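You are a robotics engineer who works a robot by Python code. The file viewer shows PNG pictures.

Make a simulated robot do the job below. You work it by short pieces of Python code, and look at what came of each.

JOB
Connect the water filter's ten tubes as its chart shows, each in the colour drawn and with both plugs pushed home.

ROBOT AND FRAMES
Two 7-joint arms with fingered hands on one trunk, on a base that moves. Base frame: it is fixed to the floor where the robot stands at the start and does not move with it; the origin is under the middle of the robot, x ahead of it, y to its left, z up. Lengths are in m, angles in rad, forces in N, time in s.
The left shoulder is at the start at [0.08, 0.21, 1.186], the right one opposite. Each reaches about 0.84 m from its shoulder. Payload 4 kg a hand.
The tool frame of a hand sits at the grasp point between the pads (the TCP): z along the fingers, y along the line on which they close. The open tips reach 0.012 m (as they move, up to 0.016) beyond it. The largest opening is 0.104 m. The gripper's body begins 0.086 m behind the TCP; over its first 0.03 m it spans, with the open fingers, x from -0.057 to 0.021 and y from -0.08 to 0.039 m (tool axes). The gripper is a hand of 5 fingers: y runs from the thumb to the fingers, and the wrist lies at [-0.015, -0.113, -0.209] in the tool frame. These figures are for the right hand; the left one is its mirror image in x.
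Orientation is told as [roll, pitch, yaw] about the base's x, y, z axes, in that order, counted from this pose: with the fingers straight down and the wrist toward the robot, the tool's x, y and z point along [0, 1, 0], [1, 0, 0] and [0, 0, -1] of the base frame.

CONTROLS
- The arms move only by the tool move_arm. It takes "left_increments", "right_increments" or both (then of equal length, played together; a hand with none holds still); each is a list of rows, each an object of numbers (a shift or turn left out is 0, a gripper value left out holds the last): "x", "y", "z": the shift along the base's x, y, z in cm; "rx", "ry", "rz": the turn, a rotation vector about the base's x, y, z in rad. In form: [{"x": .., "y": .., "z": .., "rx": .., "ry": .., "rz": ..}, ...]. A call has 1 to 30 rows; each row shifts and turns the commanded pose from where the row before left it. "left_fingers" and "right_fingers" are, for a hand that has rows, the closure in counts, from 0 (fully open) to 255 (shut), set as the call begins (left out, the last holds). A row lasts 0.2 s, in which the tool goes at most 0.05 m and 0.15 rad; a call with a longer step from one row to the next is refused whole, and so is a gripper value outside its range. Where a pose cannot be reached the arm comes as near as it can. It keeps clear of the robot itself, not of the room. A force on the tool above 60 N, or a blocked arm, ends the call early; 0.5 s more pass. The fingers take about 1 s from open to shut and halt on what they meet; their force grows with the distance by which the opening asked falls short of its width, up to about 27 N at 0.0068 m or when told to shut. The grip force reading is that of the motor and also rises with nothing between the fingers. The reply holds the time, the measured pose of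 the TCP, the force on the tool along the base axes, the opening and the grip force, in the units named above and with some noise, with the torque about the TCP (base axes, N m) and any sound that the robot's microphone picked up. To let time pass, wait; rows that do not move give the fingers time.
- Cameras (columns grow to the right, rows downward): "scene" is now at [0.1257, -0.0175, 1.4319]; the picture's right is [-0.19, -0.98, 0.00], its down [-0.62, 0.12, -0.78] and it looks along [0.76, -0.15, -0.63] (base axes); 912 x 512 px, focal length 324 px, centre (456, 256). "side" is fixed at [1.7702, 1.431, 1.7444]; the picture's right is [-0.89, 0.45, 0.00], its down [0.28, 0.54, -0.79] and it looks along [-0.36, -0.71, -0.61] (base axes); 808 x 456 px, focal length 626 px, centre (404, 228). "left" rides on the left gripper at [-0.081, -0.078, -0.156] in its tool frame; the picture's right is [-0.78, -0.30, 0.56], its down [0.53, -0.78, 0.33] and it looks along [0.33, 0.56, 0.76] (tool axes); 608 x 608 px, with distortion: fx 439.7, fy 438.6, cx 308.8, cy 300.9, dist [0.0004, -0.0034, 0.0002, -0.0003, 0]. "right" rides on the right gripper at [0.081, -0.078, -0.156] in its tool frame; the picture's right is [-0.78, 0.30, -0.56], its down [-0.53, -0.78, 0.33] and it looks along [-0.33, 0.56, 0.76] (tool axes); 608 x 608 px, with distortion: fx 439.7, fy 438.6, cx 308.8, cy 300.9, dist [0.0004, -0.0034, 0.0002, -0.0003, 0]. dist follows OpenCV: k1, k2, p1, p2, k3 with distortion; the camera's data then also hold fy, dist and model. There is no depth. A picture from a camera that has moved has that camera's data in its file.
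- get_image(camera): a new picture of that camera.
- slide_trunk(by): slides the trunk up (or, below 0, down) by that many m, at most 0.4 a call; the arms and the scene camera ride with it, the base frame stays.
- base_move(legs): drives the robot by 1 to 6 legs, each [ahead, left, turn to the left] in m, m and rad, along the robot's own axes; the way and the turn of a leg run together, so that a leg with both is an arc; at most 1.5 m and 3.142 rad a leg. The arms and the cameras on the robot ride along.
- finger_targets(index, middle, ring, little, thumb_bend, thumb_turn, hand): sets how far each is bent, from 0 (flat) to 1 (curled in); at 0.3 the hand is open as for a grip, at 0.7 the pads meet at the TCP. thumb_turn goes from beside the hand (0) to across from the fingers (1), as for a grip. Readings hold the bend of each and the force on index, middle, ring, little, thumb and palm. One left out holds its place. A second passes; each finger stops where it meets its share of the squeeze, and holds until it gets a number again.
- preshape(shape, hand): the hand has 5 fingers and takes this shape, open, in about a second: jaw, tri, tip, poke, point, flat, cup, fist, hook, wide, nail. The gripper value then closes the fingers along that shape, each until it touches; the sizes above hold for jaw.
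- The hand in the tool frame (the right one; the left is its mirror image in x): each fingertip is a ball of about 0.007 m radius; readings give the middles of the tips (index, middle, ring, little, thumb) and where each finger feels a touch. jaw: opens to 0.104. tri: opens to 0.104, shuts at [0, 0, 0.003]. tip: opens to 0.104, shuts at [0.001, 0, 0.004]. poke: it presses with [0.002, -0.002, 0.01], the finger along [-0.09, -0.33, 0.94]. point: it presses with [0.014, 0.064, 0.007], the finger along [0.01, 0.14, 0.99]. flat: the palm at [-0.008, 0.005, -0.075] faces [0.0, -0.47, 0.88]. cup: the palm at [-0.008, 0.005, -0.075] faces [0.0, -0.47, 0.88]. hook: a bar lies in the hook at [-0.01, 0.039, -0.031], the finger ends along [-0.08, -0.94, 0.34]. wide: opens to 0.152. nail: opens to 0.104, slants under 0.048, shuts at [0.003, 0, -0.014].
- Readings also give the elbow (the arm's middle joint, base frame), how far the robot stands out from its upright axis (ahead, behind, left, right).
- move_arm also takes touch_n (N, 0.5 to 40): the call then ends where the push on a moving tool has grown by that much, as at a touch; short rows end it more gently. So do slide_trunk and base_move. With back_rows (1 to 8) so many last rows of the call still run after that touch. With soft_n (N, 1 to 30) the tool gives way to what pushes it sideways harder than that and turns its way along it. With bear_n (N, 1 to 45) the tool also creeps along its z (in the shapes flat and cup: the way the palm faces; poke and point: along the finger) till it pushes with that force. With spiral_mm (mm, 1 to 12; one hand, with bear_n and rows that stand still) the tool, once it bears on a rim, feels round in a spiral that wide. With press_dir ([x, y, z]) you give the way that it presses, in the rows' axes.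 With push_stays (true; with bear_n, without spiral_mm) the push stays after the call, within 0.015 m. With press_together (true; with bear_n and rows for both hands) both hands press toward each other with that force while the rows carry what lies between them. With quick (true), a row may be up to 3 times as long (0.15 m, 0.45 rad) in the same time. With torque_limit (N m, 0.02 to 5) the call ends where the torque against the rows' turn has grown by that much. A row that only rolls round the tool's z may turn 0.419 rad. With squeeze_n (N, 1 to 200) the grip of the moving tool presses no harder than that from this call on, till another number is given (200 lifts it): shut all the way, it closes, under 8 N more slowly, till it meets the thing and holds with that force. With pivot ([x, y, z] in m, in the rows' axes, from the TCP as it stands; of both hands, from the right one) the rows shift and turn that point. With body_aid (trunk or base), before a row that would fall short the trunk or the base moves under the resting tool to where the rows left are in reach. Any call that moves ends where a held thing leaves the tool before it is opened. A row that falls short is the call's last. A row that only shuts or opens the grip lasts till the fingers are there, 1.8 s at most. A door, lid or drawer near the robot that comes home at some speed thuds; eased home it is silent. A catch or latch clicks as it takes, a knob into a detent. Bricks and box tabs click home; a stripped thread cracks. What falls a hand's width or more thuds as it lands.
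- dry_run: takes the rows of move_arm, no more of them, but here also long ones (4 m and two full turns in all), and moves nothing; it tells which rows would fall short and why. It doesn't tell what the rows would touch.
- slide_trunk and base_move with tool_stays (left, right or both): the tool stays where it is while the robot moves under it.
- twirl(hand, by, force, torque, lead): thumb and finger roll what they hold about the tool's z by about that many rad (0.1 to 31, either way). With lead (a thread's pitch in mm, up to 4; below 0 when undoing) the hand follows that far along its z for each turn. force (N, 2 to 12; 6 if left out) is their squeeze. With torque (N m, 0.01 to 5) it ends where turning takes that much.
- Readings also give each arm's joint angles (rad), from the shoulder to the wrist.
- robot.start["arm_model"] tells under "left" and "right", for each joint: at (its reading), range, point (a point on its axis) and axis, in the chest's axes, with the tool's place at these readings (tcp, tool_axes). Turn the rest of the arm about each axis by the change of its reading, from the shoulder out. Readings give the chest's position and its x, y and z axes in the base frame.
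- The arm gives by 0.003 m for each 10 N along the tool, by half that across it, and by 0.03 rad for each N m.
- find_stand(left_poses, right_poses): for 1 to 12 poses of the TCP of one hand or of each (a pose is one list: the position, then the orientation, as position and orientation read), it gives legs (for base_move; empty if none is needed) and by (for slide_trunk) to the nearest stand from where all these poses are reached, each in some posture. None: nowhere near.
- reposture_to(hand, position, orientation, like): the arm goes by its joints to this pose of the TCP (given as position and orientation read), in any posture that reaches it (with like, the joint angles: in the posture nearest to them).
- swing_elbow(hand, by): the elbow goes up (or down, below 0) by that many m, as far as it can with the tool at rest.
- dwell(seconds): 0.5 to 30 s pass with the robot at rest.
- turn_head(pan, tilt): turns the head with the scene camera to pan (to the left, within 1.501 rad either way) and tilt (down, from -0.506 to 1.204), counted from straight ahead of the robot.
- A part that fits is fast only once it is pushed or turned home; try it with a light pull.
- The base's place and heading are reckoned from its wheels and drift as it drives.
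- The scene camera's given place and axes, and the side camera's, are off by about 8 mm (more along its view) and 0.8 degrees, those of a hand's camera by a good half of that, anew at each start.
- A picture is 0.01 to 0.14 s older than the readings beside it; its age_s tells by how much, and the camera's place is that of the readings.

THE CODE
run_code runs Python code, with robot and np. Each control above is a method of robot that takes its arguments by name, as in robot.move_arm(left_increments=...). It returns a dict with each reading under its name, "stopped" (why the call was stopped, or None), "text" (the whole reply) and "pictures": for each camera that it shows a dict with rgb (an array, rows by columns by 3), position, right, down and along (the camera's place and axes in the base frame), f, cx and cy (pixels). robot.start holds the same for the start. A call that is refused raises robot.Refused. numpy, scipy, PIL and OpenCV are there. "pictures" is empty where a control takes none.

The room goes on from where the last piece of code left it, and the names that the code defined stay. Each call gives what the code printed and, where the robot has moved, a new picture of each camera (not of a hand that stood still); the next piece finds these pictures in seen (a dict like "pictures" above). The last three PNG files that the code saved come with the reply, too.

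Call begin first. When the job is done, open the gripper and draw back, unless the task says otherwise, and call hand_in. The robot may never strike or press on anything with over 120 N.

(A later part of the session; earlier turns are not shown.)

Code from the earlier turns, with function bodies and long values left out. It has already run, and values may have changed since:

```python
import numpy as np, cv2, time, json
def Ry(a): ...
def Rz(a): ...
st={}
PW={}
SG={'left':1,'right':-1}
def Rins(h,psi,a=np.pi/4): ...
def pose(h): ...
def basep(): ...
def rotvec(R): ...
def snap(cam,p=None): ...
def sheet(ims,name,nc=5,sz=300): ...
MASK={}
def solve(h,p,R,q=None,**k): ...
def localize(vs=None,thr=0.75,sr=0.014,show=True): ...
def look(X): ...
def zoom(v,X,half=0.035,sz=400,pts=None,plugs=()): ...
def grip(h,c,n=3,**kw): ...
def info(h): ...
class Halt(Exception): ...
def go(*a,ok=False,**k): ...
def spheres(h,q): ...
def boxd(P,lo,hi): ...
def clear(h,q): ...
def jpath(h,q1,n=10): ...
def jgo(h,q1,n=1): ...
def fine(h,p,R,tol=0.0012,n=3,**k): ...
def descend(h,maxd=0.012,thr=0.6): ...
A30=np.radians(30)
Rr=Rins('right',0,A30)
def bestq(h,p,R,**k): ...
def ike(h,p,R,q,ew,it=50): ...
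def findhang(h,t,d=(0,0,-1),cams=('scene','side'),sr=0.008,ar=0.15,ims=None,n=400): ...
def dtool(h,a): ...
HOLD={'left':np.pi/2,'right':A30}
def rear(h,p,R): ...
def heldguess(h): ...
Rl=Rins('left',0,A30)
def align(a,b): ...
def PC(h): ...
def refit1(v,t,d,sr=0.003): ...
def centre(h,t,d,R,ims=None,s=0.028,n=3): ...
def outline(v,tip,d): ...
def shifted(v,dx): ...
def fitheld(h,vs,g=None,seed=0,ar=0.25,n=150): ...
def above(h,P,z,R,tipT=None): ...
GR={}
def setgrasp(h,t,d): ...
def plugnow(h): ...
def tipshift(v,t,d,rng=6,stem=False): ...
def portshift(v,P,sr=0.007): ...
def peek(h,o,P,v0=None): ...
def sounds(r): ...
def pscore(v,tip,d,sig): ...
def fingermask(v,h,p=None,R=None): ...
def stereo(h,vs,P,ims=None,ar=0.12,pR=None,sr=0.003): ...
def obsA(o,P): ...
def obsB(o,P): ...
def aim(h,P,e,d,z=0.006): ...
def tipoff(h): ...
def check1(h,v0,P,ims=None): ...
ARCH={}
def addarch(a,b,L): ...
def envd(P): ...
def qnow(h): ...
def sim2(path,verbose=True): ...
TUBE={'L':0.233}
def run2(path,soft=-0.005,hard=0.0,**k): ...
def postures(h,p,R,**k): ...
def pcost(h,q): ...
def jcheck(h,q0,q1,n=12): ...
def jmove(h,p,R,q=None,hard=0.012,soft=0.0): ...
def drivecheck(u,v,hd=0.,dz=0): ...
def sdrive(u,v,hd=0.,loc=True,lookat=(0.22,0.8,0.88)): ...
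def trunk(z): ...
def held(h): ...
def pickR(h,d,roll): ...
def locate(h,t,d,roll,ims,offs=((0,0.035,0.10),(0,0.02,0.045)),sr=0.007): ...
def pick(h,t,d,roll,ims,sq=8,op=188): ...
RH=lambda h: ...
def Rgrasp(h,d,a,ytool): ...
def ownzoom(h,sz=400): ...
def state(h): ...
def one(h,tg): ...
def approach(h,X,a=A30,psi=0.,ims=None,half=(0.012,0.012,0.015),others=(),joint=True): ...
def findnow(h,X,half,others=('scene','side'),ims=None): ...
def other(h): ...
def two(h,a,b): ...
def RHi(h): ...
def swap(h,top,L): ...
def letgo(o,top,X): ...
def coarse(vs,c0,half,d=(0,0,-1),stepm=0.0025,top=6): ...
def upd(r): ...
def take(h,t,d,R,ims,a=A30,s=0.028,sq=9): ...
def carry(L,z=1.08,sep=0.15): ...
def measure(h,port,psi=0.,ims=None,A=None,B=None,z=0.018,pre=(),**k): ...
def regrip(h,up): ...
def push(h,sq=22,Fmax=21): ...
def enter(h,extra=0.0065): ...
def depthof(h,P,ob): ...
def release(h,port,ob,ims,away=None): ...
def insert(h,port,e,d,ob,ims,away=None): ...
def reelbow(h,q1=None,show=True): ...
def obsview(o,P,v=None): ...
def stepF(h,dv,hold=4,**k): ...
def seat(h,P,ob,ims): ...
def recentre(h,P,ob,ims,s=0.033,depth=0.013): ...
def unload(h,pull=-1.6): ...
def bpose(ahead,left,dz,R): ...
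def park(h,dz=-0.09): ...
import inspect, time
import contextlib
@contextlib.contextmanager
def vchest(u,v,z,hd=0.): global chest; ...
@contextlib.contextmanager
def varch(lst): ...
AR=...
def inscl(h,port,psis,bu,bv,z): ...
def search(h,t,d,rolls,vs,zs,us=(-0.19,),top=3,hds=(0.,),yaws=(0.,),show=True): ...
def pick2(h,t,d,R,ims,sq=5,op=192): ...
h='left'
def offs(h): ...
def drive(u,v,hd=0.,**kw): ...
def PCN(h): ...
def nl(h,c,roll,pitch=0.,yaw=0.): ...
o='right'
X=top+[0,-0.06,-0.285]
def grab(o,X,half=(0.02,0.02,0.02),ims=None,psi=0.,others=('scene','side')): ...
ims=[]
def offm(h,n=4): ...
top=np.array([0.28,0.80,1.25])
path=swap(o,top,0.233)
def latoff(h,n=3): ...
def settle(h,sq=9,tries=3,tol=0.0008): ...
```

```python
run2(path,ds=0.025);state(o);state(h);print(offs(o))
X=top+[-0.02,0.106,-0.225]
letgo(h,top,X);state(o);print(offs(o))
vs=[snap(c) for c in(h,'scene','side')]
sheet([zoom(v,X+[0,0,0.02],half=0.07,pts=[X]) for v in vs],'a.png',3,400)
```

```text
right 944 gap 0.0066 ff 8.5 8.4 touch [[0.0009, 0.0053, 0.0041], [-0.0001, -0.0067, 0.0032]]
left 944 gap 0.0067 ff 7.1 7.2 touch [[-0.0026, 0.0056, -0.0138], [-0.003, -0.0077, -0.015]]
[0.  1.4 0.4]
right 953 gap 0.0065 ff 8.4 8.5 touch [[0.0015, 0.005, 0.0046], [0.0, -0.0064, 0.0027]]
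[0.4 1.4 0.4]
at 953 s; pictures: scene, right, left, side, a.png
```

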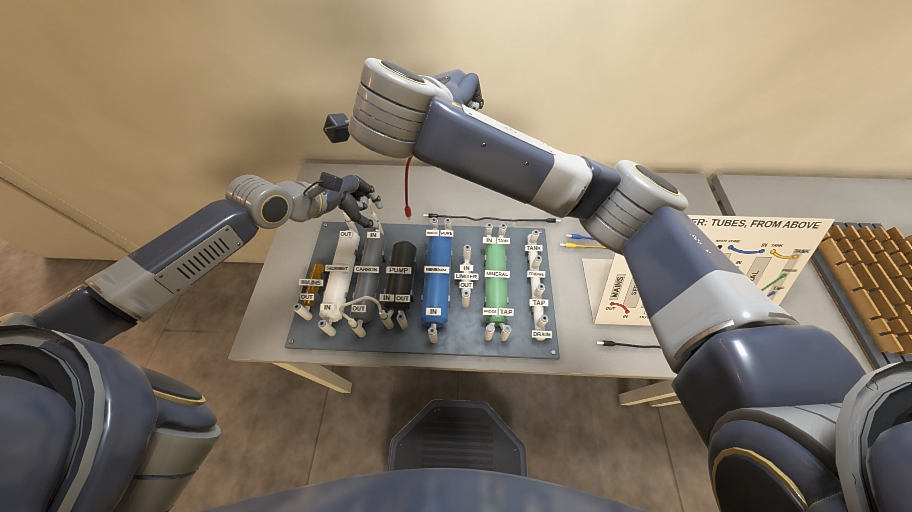

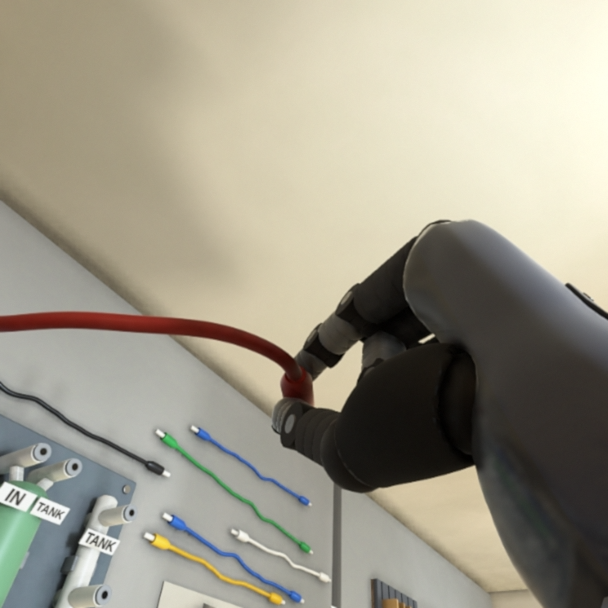

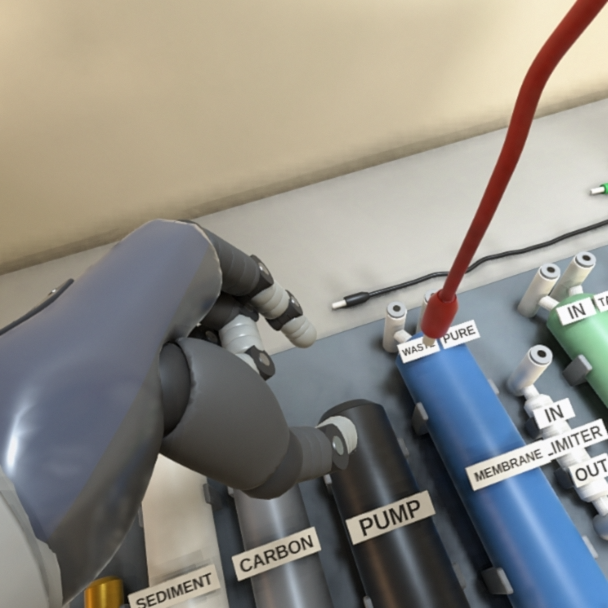

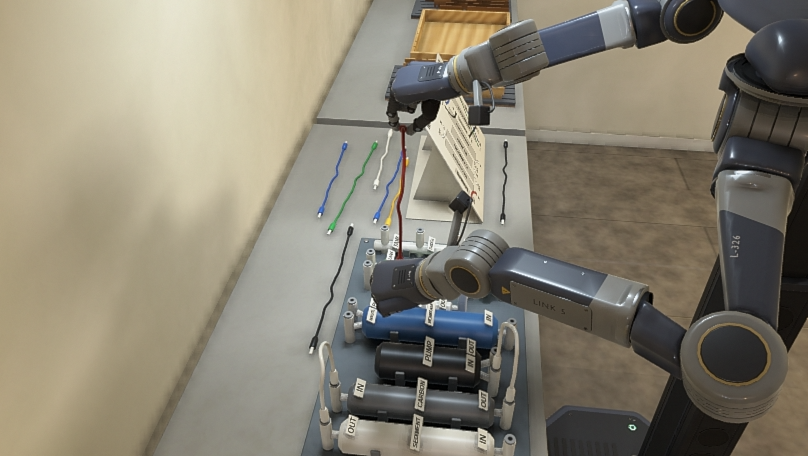

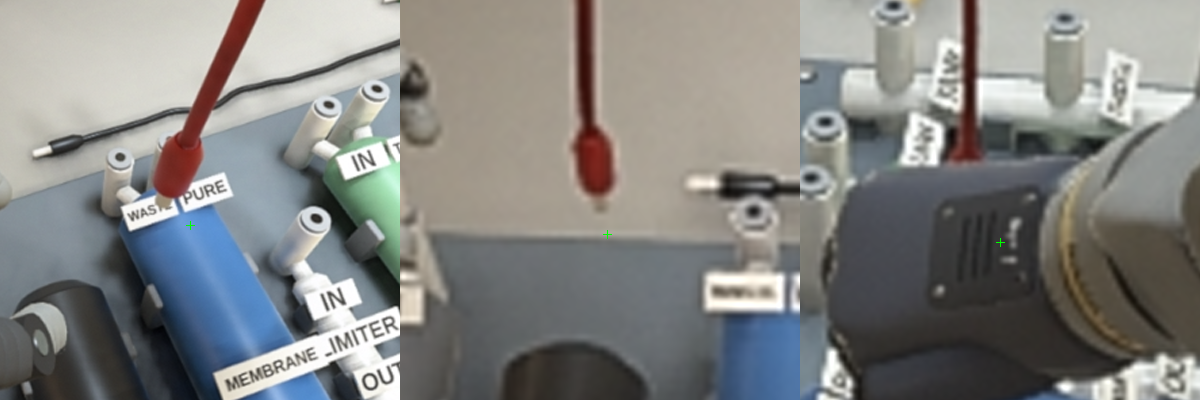

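```python
ims=[]
try:
    grab(h,X+[0.012,0.003,0.0],(0.012,0.012,0.012),ims);settle(h)
    ims.append(ownzoom(h))
finally: sheet(ims,'a.png',5,320);state(o)
```

```text
hanging [0.2745 0.91   1.0218] [ 0.0615  0.0243 -0.9978] 0.36
hanging [0.2763 0.9095 1.0223] [ 0.0877  0.0216 -0.9959] 0.39
 err mm [ 1.6 -0.8  1.4] lat 0.7 0.39
left 960 gap 0.0056 ff 4.8 4.8 touch [[-0.0008, 0.0063, 0.0043], [-0.0008, -0.007, 0.0049]]
left 961 gap 0.0056 ff 9.2 9.2 touch [[-0.0009, 0.0062, 0.0044], [0.0001, -0.0073, 0.003]]
[-0.   0.4  0.3]
  lat by tips -0.0 by pc -0.2 gap 0.0056 9.2
left 962 gap 0.0056 ff 9.2 9.2 touch [[-0.0011, 0.0054, 0.0039], [0.0008, -0.0069, 0.0025]]
right 962 gap 0.0082 ff 9.0 9.2 touch [[0.0015, 0.0052, 0.0034], [-0.0003, -0.0091, 0.0031]]
at 962 s; pictures: scene, left, side, a.png
```

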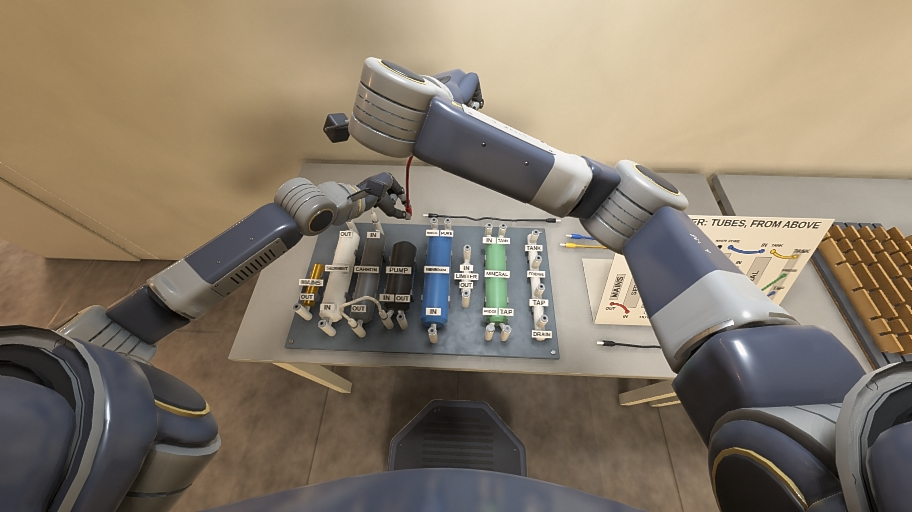

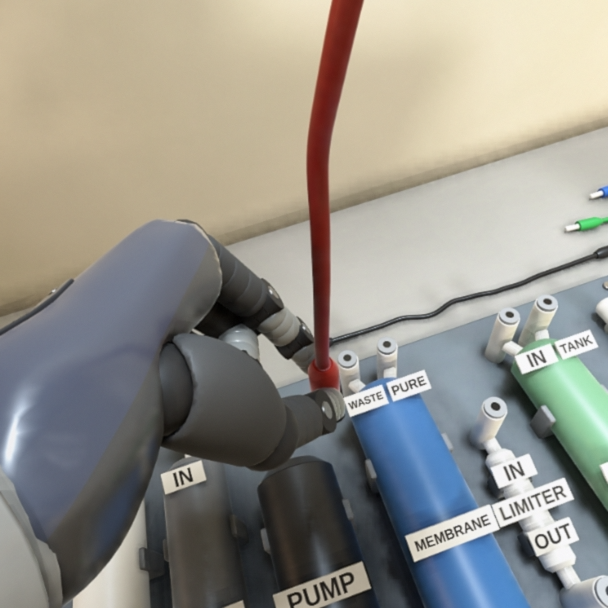

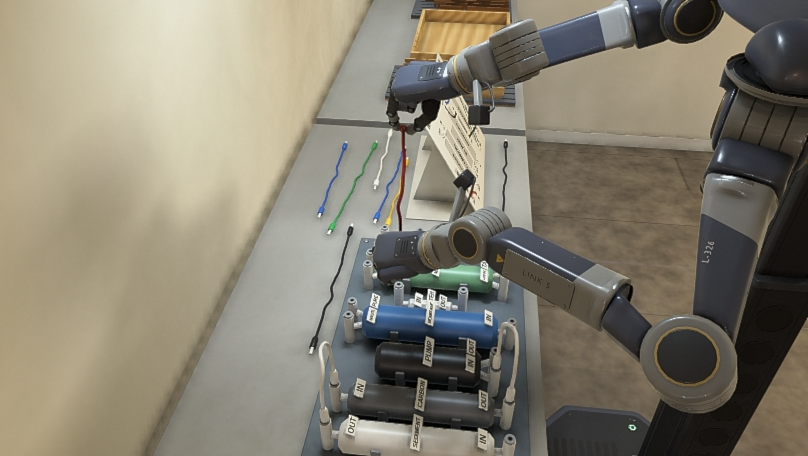

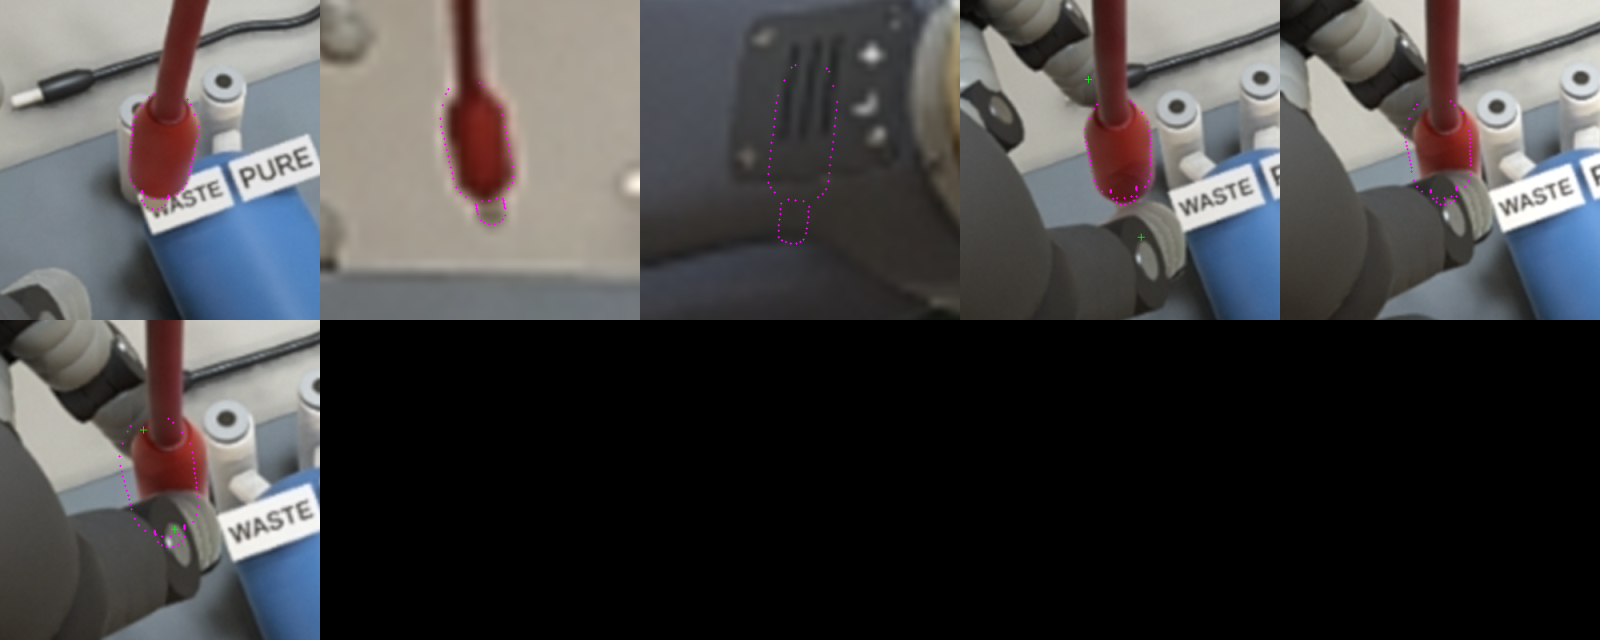

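```python
carry(0.233,z=1.10)
for hh in SG: state(hh)
pl,pr=pose('left')[0],pose('right')[0];b=basep();c=np.array([b[0]+0.60,b[1],1.10])
run2([((c+[0,0.075,0],Rl),(c-[0,0.075,0],Rr))],ds=0.025)
for hh in SG: reelbow(hh)
sdrive(-0.50,1.13,0,lookat=(0.2,0.95,0.88))
for hh in SG: state(hh);print(pose(hh)[0],qnow(hh).round(2))
for f in(obsA,obsB):
    p,R=f('left',np.zeros(3));c=p+R@np.array([-0.081,-0.078,-0.156]);print(c,np.linalg.norm(c))
```

```text
left 965 gap 0.0056 ff 9.2 9.2 touch [[-0.0013, 0.0061, 0.0043], [-0.0001, -0.0075, 0.003]]
right 965 gap 0.0082 ff 8.9 9.0 touch [[0.0011, 0.0047, 0.0043], [-0.0002, -0.008, 0.0033]]
off left 0.0059 0.001 [0.3412 0.8647 1.0985]
reelbow left [ 0.74  1.16 -1.54  1.47  1.   -0.76  0.97] -> [ 0.7   0.97 -1.31  1.47  0.9  -0.92  0.82]
reelbow right [ 0.51  0.71 -0.85  1.47  0.68 -1.13  0.59] -> [ 0.57  0.76 -0.98  1.47  0.72 -1.08  0.65]
loc 9 [-0.     -0.0027  0.001 ] med px 0.14 out 1
base [-0.4899  1.1424 -0.0087] chest z 1.391
left 973 gap 0.0061 ff 9.1 9.3 touch [[-0.0015, 0.0064, 0.004], [-0.0008, -0.0072, 0.0032]]
[0.111  1.2173 1.0991] [ 0.7   0.97 -1.31  1.46  0.9  -0.91  0.82]
right 973 gap 0.0082 ff 9.1 9.0 touch [[0.0008, 0.0053, 0.0038], [0.0002, -0.008, 0.0027]]
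[0.1083 1.0645 1.0977] [ 0.57  0.75 -0.98  1.47  0.72 -1.08  0.65]
[-0.105   0.1787  0.2615] 0.3336609515665463
[-0.2351  0.1082  0.1852] 0.31827086089545437
at 973 s; pictures: scene, right, left, side
```

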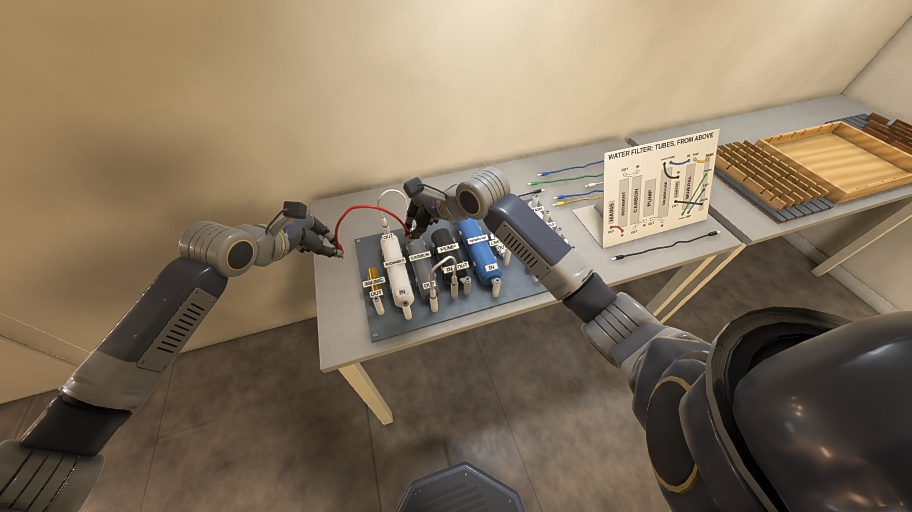

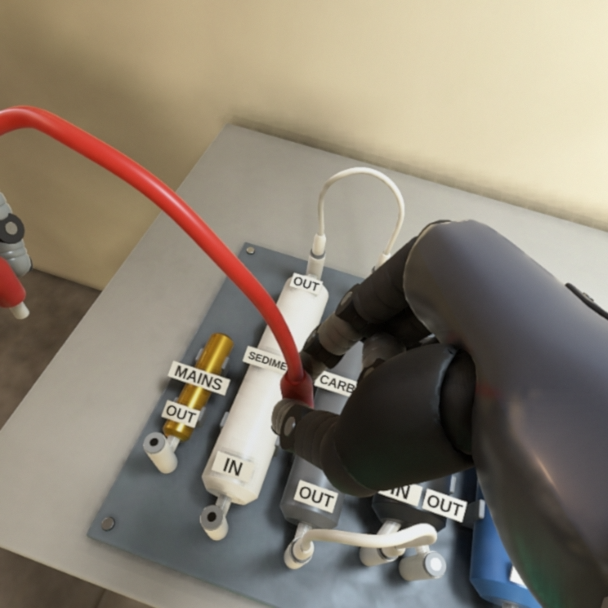

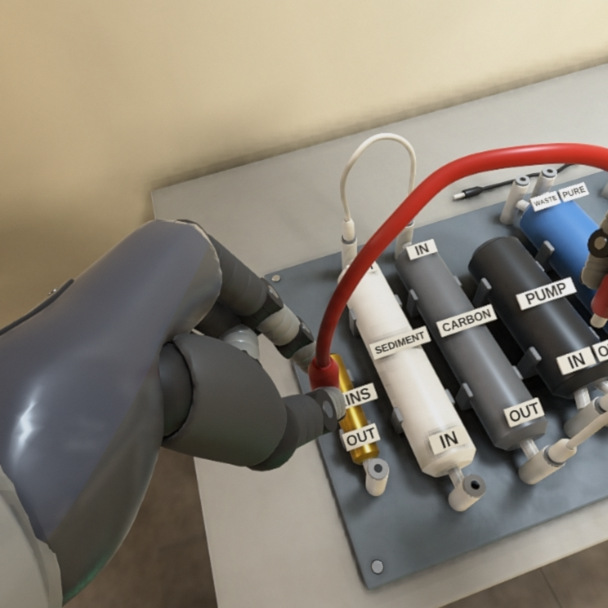

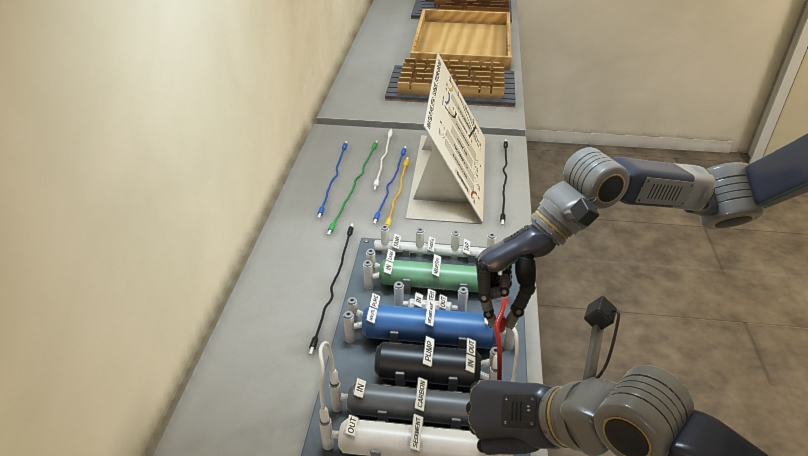

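```python
HS=[((0,0,0.003),0.007),((0,0.025,-0.03),0.02),((0,-0.035,-0.04),0.018),((-0.03,0.01,-0.055),0.03),((-0.015,-0.015,-0.095),0.045),((-0.015,-0.05,-0.135),0.04),((0.081,-0.078,-0.162),0.028),((-0.015,-0.113,-0.209),0.055)]
HSP=np.array([s[0] for s in HS]);HSR=np.array([s[1] for s in HS])
def handsph(h,p,R):
    P=p+(HSP*[-SG[h],1,1])@R.T;r=HSR
    if HOLD[h] is not None: P=np.vstack([P,p+R@(PC(h)+0.024*dtool(h,HOLD[h]))]);r=np.r_[r,0.006]
    return P,r
CAMT={}
for hh in SG:
    v=snap(hh);p,R=pose(hh);CAMT[hh]=(R.T@(v['position']-p),R.T@np.array([v['right'],v['down'],v['along']]).T,v['f'],v['cx'],v['cy'])
MASKD={hh:cv2.dilate(np.asarray(MASK[hh]).astype(np.uint8),np.ones((41,41),np.uint8)) for hh in SG}
def segd(a,b,Q):
    t=np.clip((Q-a)@(b-a)/((b-a)@(b-a)),0,1);return np.linalg.norm(Q-a-t[:,None]*(b-a),axis=1)
def obsplan(o,P,hp,N=5000,seed=0,tc=0.012,show=True):
    h=other(o);rng=np.random.default_rng(seed);Hs,Hr=handsph(h,*hp);hold=HOLD[o] is not None;C=[];Q=np.vstack(list(ARCH.values()));Rn=Rins(o,-SG[o]*0.15,0.55)
    posts=np.array([x+[0,0,dz] for n,x in PW.items() if np.linalg.norm(x-P)>0.01 for dz in(0,)])
    for i in range(N):
        p=P+[rng.uniform(-0.17,0.04),SG[o]*rng.uniform(0.01,0.17),rng.uniform(0.045,0.17)];R=Rz(rng.uniform(-0.9,0.9))@Ry(rng.uniform(-0.65,0.1))@Rins(o,0,rng.uniform(0.2,0.95))
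        dev=np.linalg.norm(rotvec(R@Rn.T))
        if dev>(0.65 if hold else 0.9): continue
        c=p+R@CAMT[o][0];A=R@CAMT[o][1];w=c-P;D=np.linalg.norm(w);el=np.arcsin(w[2]/D)
        if D>0.37 or el>1.0: continue
        ok=True
        for X in(P,P+[0,0,0.055]):
            x=A.T@(X-c);u=CAMT[o][3]+CAMT[o][2]*x[0]/x[2];v=CAMT[o][4]+CAMT[o][2]*x[1]/x[2]
            if not(45<u<563 and 45<v<563) or MASKD[o][int(v),int(u)]: ok=False
        if not ok: continue
        if min((segd(c,X,Hs[2:8])-Hr[2:8]).min() for X in(P,P+[0,0,0.03]))<0.002: continue
        S,r=handsph(o,p,R);cl=(envd(S)-r[:,None]).min(0)
        if cl[0]<0.02 or cl[1]<0.015 or cl[2]<0.03 or cl[4]<tc: continue
        if (np.linalg.norm(S[:,None]-Hs[None],axis=2)-r[:,None]-Hr[None]).min()<0.025: continue
        if hold:
            sp=np.linalg.norm(rear(o,p,R)-rear(h,*hp))
            if sp>TUBE['L']-0.05 or sp<0.085: continue
        occ=min(segd(c,X,Q).min() for X in(P,P+[0,0,0.025]))
        C.append((p,R,w/D,D*3+dev*(0.7 if hold else 0.3)+el*0.4+(0.6 if occ<0.013 else 0),np.arctan2(w[1],-w[0])))
    if len(C)<2: raise Halt('no observer poses')
    C.sort(key=lambda z:z[3]);C=C[:250];best=[]
    for i,a in enumerate(C):
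        for b in C:
            da=abs(a[4])-abs(b[4]) if a[4]*b[4]>0 else abs(a[4]-b[4])
            if da>0.3 and abs(a[4])>=abs(b[4]): best.append((a[3]+b[3]-2.0*min(da,0.75),da,a,b))
    best.sort(key=lambda z:z[0])
    for sc_,da,a,b in best[:60]:
        good=True
        for x in(a,b):
            q,e=solve(o,x[0],x[1],qnow(o),it=40,margin=0.05);c=clear(o,q)
            if e>0.001 or c[:4].min()<0.012 or c[4]<tc-0.008: good=False
        if good:
            if show: print('obs',len(C),'angle %.2f'%da,[((x[0]-P).round(3),round(x[3],2),round(x[4],2)) for x in(a,b)])
            return a[:2],b[:2]
    raise Halt('no observer pair')
def holdpose(h,port,psi,z=0.018):
    R=align(Rins(h,psi,HOLD[h])@GR[h][1],(0,0,-1))@Rins(h,psi,HOLD[h]);return above(h,PW[port],z,R,GR[h][0])
for psi in(-0.4,-0.55,-0.7,-0.85):
    for z in(0.018,-0.014):
        q,e=solve('right',*holdpose('right','sed_in',psi,z),qnow('right'),it=40);print(psi,z,round(e,4),clear('right',q).round(3),q.round(2))
t0=time.time();A,B=obsplan('left',PW['sed_in'],holdpose('right','sed_in',-0.6));print(time.time()-t0)
```

```text
-0.4 0.018 0.0 [ 0.133  0.047  0.581  0.553 -0.011] [ 0.39  0.34 -0.98  1.31 -0.11 -0.76  1.3 ]
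-0.4 -0.014 0.0 [ 0.101  0.015  0.577  0.553 -0.01 ] [ 0.35  0.33 -0.95  1.2  -0.15 -0.66  1.34]
-0.55 0.018 0.0 [ 0.133  0.047  0.585  0.557 -0.005] [ 0.29  0.33 -0.93  1.31 -0.29 -0.86  1.55]
-0.55 -0.014 0.0 [ 0.101  0.015  0.582  0.557 -0.004] [ 0.25  0.32 -0.91  1.2  -0.34 -0.76  1.61]
-0.7 0.018 0.0 [0.133 0.047 0.59  0.562 0.003] [ 0.18  0.34 -0.89  1.29 -0.41 -0.98  1.78]
-0.7 -0.014 0.0 [0.101 0.015 0.587 0.562 0.003] [ 0.14  0.33 -0.87  1.18 -0.46 -0.89  1.85]
-0.85 0.018 0.0 [0.133 0.048 0.596 0.566 0.011] [ 0.05  0.37 -0.84  1.24 -0.48 -1.11  1.97]
-0.85 -0.014 0.0 [0.101 0.017 0.593 0.566 0.011] [ 0.02  0.37 -0.83  1.13 -0.52 -1.03  2.04]
obs 250 angle 0.78 [(array([-0.008,  0.122,  0.064]), np.float64(1.35), np.float64(0.96)), (array([-0.127,  0.048,  0.046]), np.float64(1.45), np.float64(0.18))]
2.3064608573913574
at 973 s; pictures: none, as the robot has not moved
```

```python
drive(-0.50,1.19,0,tool_stays='both');look((0.2,0.95,0.88));localize()
h='right';o='left';port='sed_in';psi=-0.7
P=PW[port];hp=holdpose(h,port,psi,0.018)
run2([two(h,holdpose(h,port,psi,0.16),(P+[0.0,0.14,0.17],Rins(o,-0.2,0.55)))],ds=0.025)
for hh in SG: reelbow(hh)
A,B=obsplan(o,P,hp);ims=[]
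P,e,d,oa,ob=measure(h,port,psi,ims,A,B);sheet(ims,'a.png',2,400)
for hh in SG: state(hh)
```

```text
loc 9 [-0.0006 -0.0007 -0.0005] med px 0.13 out 1
reelbow left [ 0.7   0.88 -1.33  1.37  1.1  -0.83  0.46] -> [ 0.59  0.69 -1.    1.37  0.93 -1.    0.31]
reelbow right [ 0.41  0.5  -0.98  1.68 -0.12 -1.34  1.52] -> [ 0.52  0.62 -1.2   1.68 -0.04 -1.35  1.66]
obs 250 angle 0.75 [(array([0.006, 0.143, 0.057]), np.float64(1.36), np.float64(1.11)), (array([-0.052,  0.073,  0.045]), np.float64(1.5), np.float64(0.35))]
stereo tip-port [-0.8 -5.3 18.3] kin [ 0.7 -1.6 19.5] d [-0.085 -0.131 -0.988] 0.35
left 986 gap 0.0049 ff 9.3 9.5 touch [[-0.0012, 0.0067, 0.0038], [-0.0006, -0.0062, 0.0024]]
right 986 gap 0.0084 ff 8.9 8.8 touch [[0.0013, 0.0042, 0.004], [0.0003, -0.0077, 0.0028]]
at 986 s; pictures: scene, right, left, side, a.png
```

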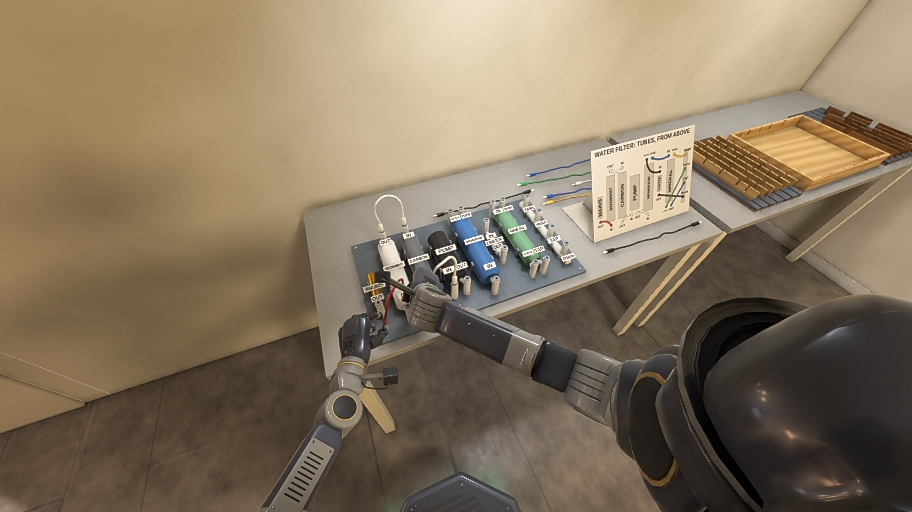

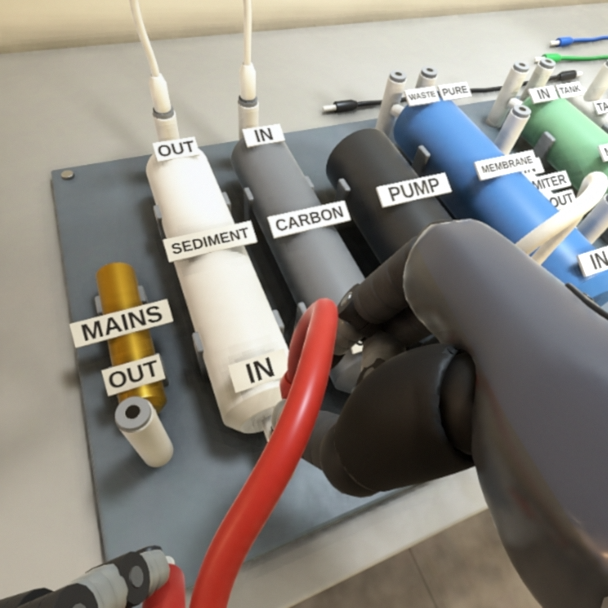

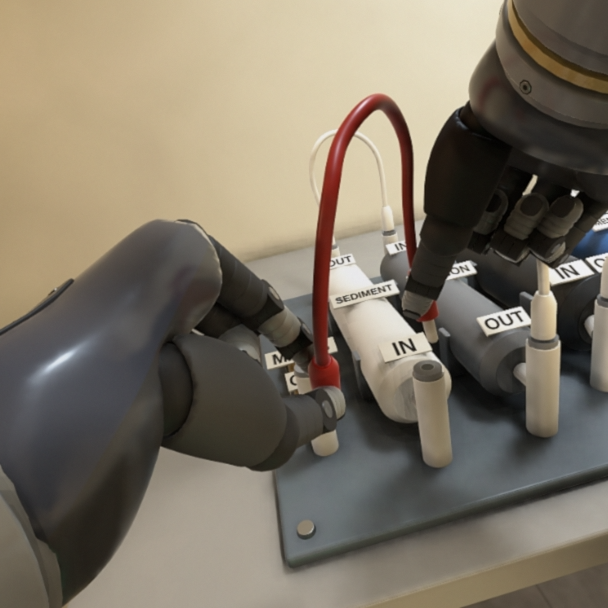

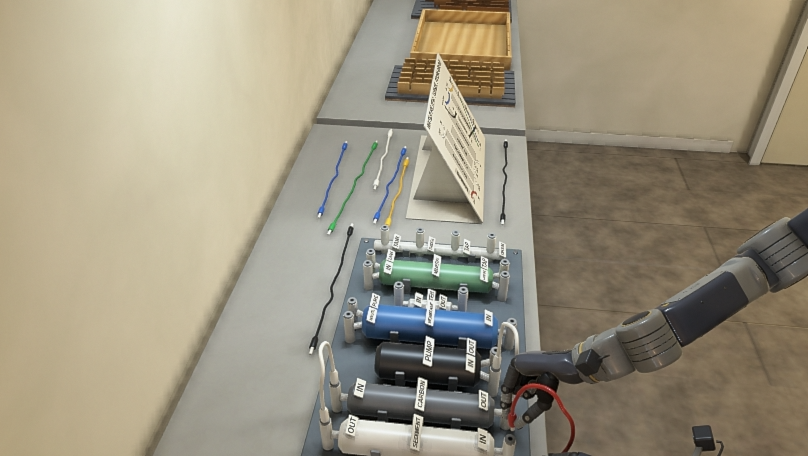

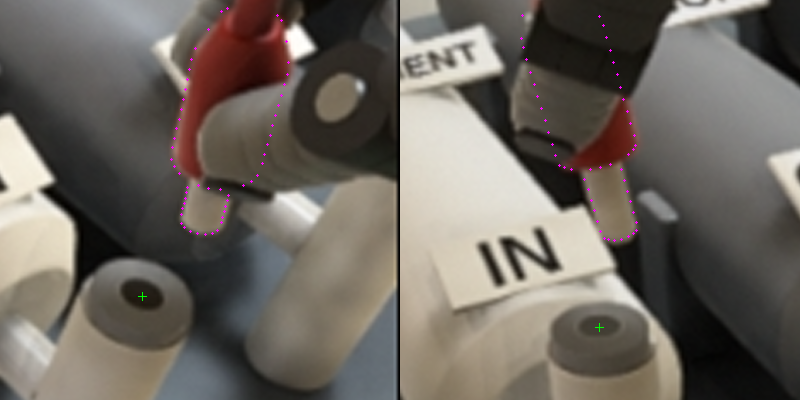

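```python
ims=[]
try: insert(h,port,e,d,ob,ims,away=np.array([-0.022,-0.012,0.04]))
finally: sheet(ims,'a.png',4,400);state(o)
```

```text
aimed [ 0.4 -0.2  6. ]
 check side/up mm [0.6 0.6] offset [ 0.2 -0.8  6. ]
 enter [([0, 0, 4], -0.2), ([0, 0, 4], -0.3), ([1, 0, 2], 0.1), ([0, -1, 1], -0.0), ([-1, 1, -1], -0.1), ([1, 0, -2], 0.1), ([-1, -1, -3], 1.1), ([0, -1, -5], 2.5), ([-2, -3, -6], 3.9), ([0, -2, -7], 5.0), ([-1, -2, -10], 4.0), ([0, -1, -10], 5.1), ([0, -1, -11], 6.7)]
 recentre [-0.1]
 grip 22.5 [[0.001, 0.0023, 0.004], [-0.0002, -0.0093, 0.003]]
 push [([0, 0, -7], [0, 0, 3], 23), ([0, 1, -8], [0, 0, 5], 24), ([0, 0, -7], [0, -1, 7], 24), ([-1, 1, -8], [0, -1, 9], 25), ([-1, 1, -9], [0, 0, 11], 25), ([0, 0, -13], [-1, -1, 12], 24)] ['heard: snap']
 unload [5.3, 3.6, 2.0, -0.0]
left 1025 gap 0.0061 ff 9.3 9.4 touch [[-0.0005, 0.0048, 0.0037], [-0.0013, -0.0066, 0.0032]]
at 1025 s; pictures: scene, right, side, a.png
```

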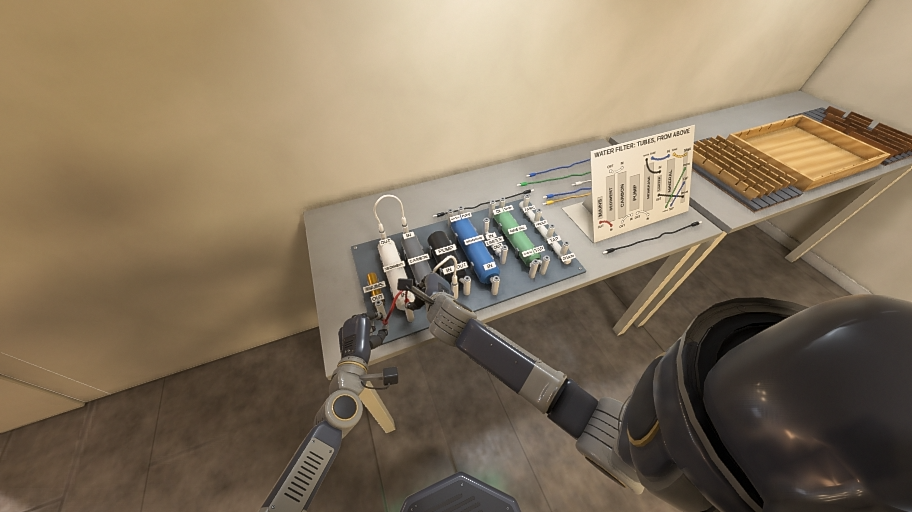

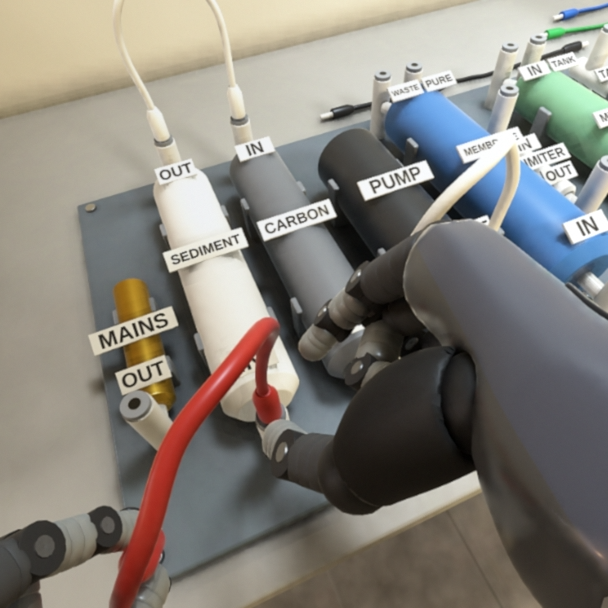

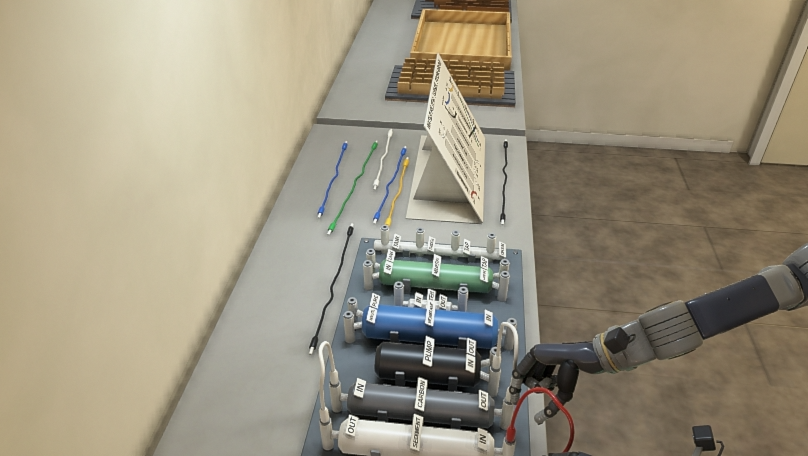

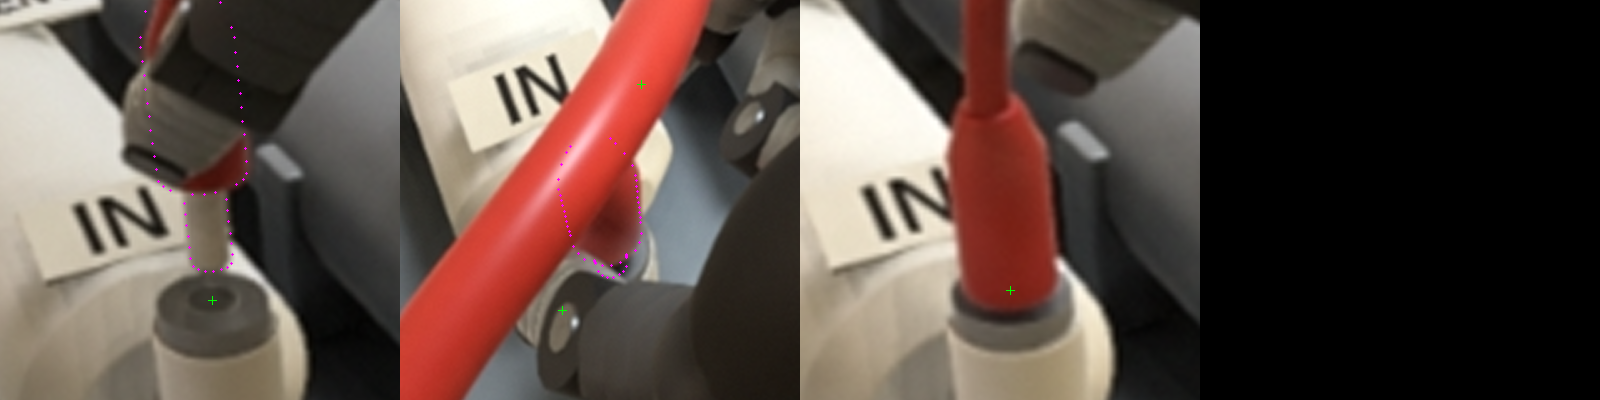

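```python
def plan2(h,port,psi,arch,**k):
    with varch([arch]):
        key=arch[0];Q=ARCH[key];ARCH[key]=Q[np.linalg.norm(Q[:,:2]-PW[port][:2],axis=1)>0.012]
        return obsplan(other(h),PW[port],holdpose(h,port,psi),**k)
h='left';o='right';port='mains';psi=0.
p,R=pose(o);run2([one(o,(p+[-0.04,-0.02,0.03],R))],soft=-0.012)
A,B=plan2(h,port,psi,AR['red'])
sim2([two(h,holdpose(h,port,psi,0.05),A),two(h,holdpose(h,port,psi),None),one(o,B)])
print(pose(o)[0],A[0],B[0])
```

```text
obs 250 angle 1.42 [(array([ 0.028, -0.094,  0.058]), np.float64(1.35), np.float64(-1.28)), (array([-0.07 , -0.033,  0.046]), np.float64(1.29), np.float64(0.13))]
ik 0.0012 arms 0.076 tab/filt/chart/wall/tubes [ 0.129  0.058  0.447  0.461 -0.036] span 0.000
ik 0.0000 arms 0.074 tab/filt/chart/wall/tubes [0.131 0.048 0.723 0.506 0.147] span 0.000
ik 0.0001 arms 0.041 tab/filt/chart/wall/tubes [ 0.121  0.053  0.49   0.492 -0.019] span 0.000
[0.0121 1.0732 0.9749] [0.1394 1.083  0.941 ] [0.0415 1.1443 0.9295]
at 1026 s; pictures: scene, right, side
```

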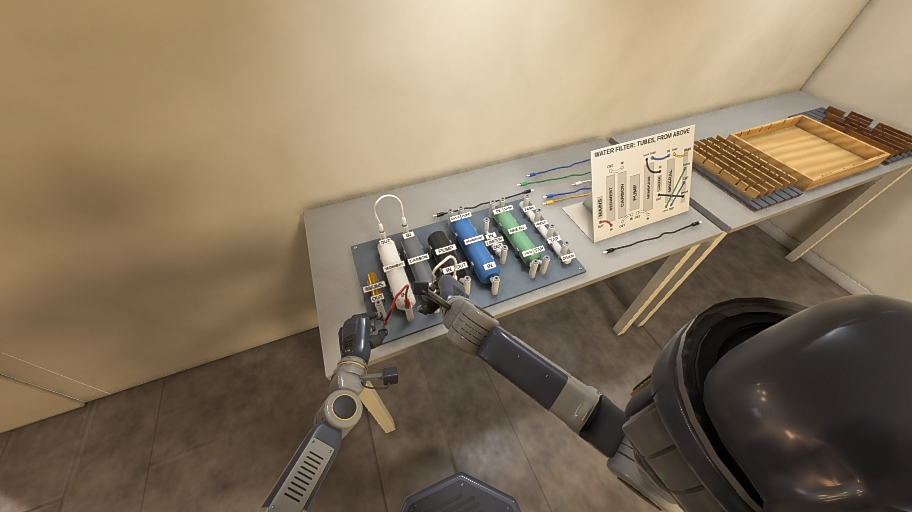

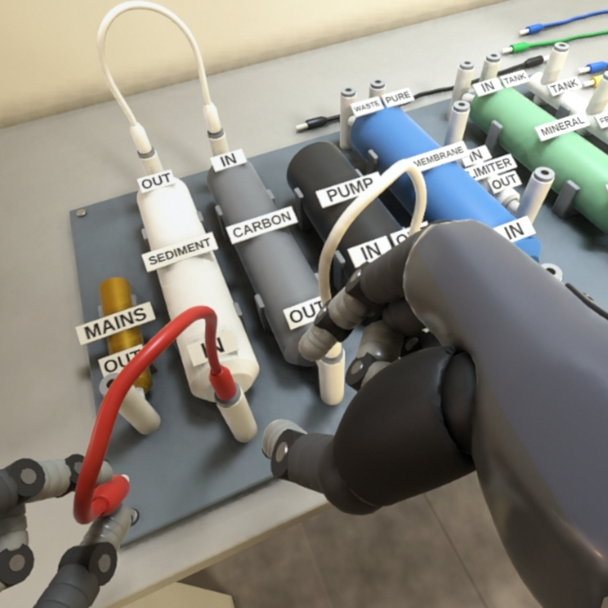

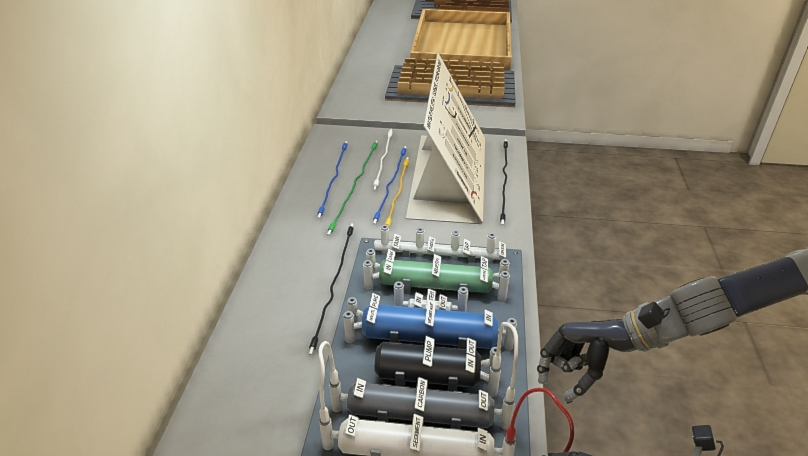

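```python
def route(o,tg,tc=0.003,hard=0.008,dry=False):
    p,R=pose(o);p1,R1=tg;c0=clear(o,qnow(o))[4];cands=[[tg]]
    for z in(0.99,1.03,1.07,1.11):
        if z>min(p[2],p1[2]):
            a=np.r_[p[:2],max(z,p[2])];b=np.r_[p1[:2],max(z,p1[2])]
            cands+=[[(b,R1),tg],[(a,R),tg],[(a,R),(b,R1),tg]]
    for du in(-0.05,-0.09): cands+=[[(np.r_[min(p[0],p1[0])+du,(p[1:]+p1[1:])/2+[0,0.02]],R1),tg]]
    best=None
    for c in cands:
        path=[one(o,x) for x in c];w=sim2(path,verbose=False)
        if w[:,0].max()>0.003 or w[:,1].min()<0.008 or w[:,2].min()<hard or w[:,3].max()>TUBE['L']-0.03: continue
        m=w[:,4].min()
        if best is None or m>best[0]: best=(m,path)
        if m>min(tc,c0-0.002): break
    if best is None or best[0]<min(tc,c0)-0.01: raise Halt('no route %s'%(None if best is None else round(best[0],3)))
    if dry: return best
    for x in best[1]: go(left=x[0],right=x[1],hold=2 if x is best[1][-1] else 0,quiet=True)
@contextlib.contextmanager
def ownarch(arch,port):
    with varch([arch] if arch else []):
        if arch: Q=ARCH[arch[0]];ARCH[arch[0]]=Q[np.linalg.norm(Q[:,:2]-PW[port][:2],axis=1)>0.012]
        yield
def measure2(h,port,psi,ims,A,B,arch=None,soft=-0.005):
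    o=other(h);P=PW[port]
    run2([one(h,holdpose(h,port,psi,0.05)),one(h,holdpose(h,port,psi,0.018))],ds=0.02,hold=1,soft=soft)
    with ownarch(arch,port):
        route(o,A);oa=obsview(o,P);route(o,B);ob=obsview(o,P)
    e,d=stereo(h,[oa,ob],P,ims,ar=0.25,sr=0.004);return P,e,d,oa,ob
ims=[]
try: P,e,d,oa,ob=measure2(h,port,psi,ims,A,B,AR['red'])
finally:
    if ims: sheet(ims,'a.png',2,400)
    state(h)
```

```text
stereo tip-port [-0.6 -1.5 15.2] kin [ 0.2  0.5 16.2] d [-0.09   0.033 -0.995] 0.34
left 1042 gap 0.0061 ff 9.7 9.7 touch [[-0.0015, 0.0057, 0.0042], [-0.0014, -0.0068, 0.0029]]
at 1042 s; pictures: scene, right, left, side, a.png
```

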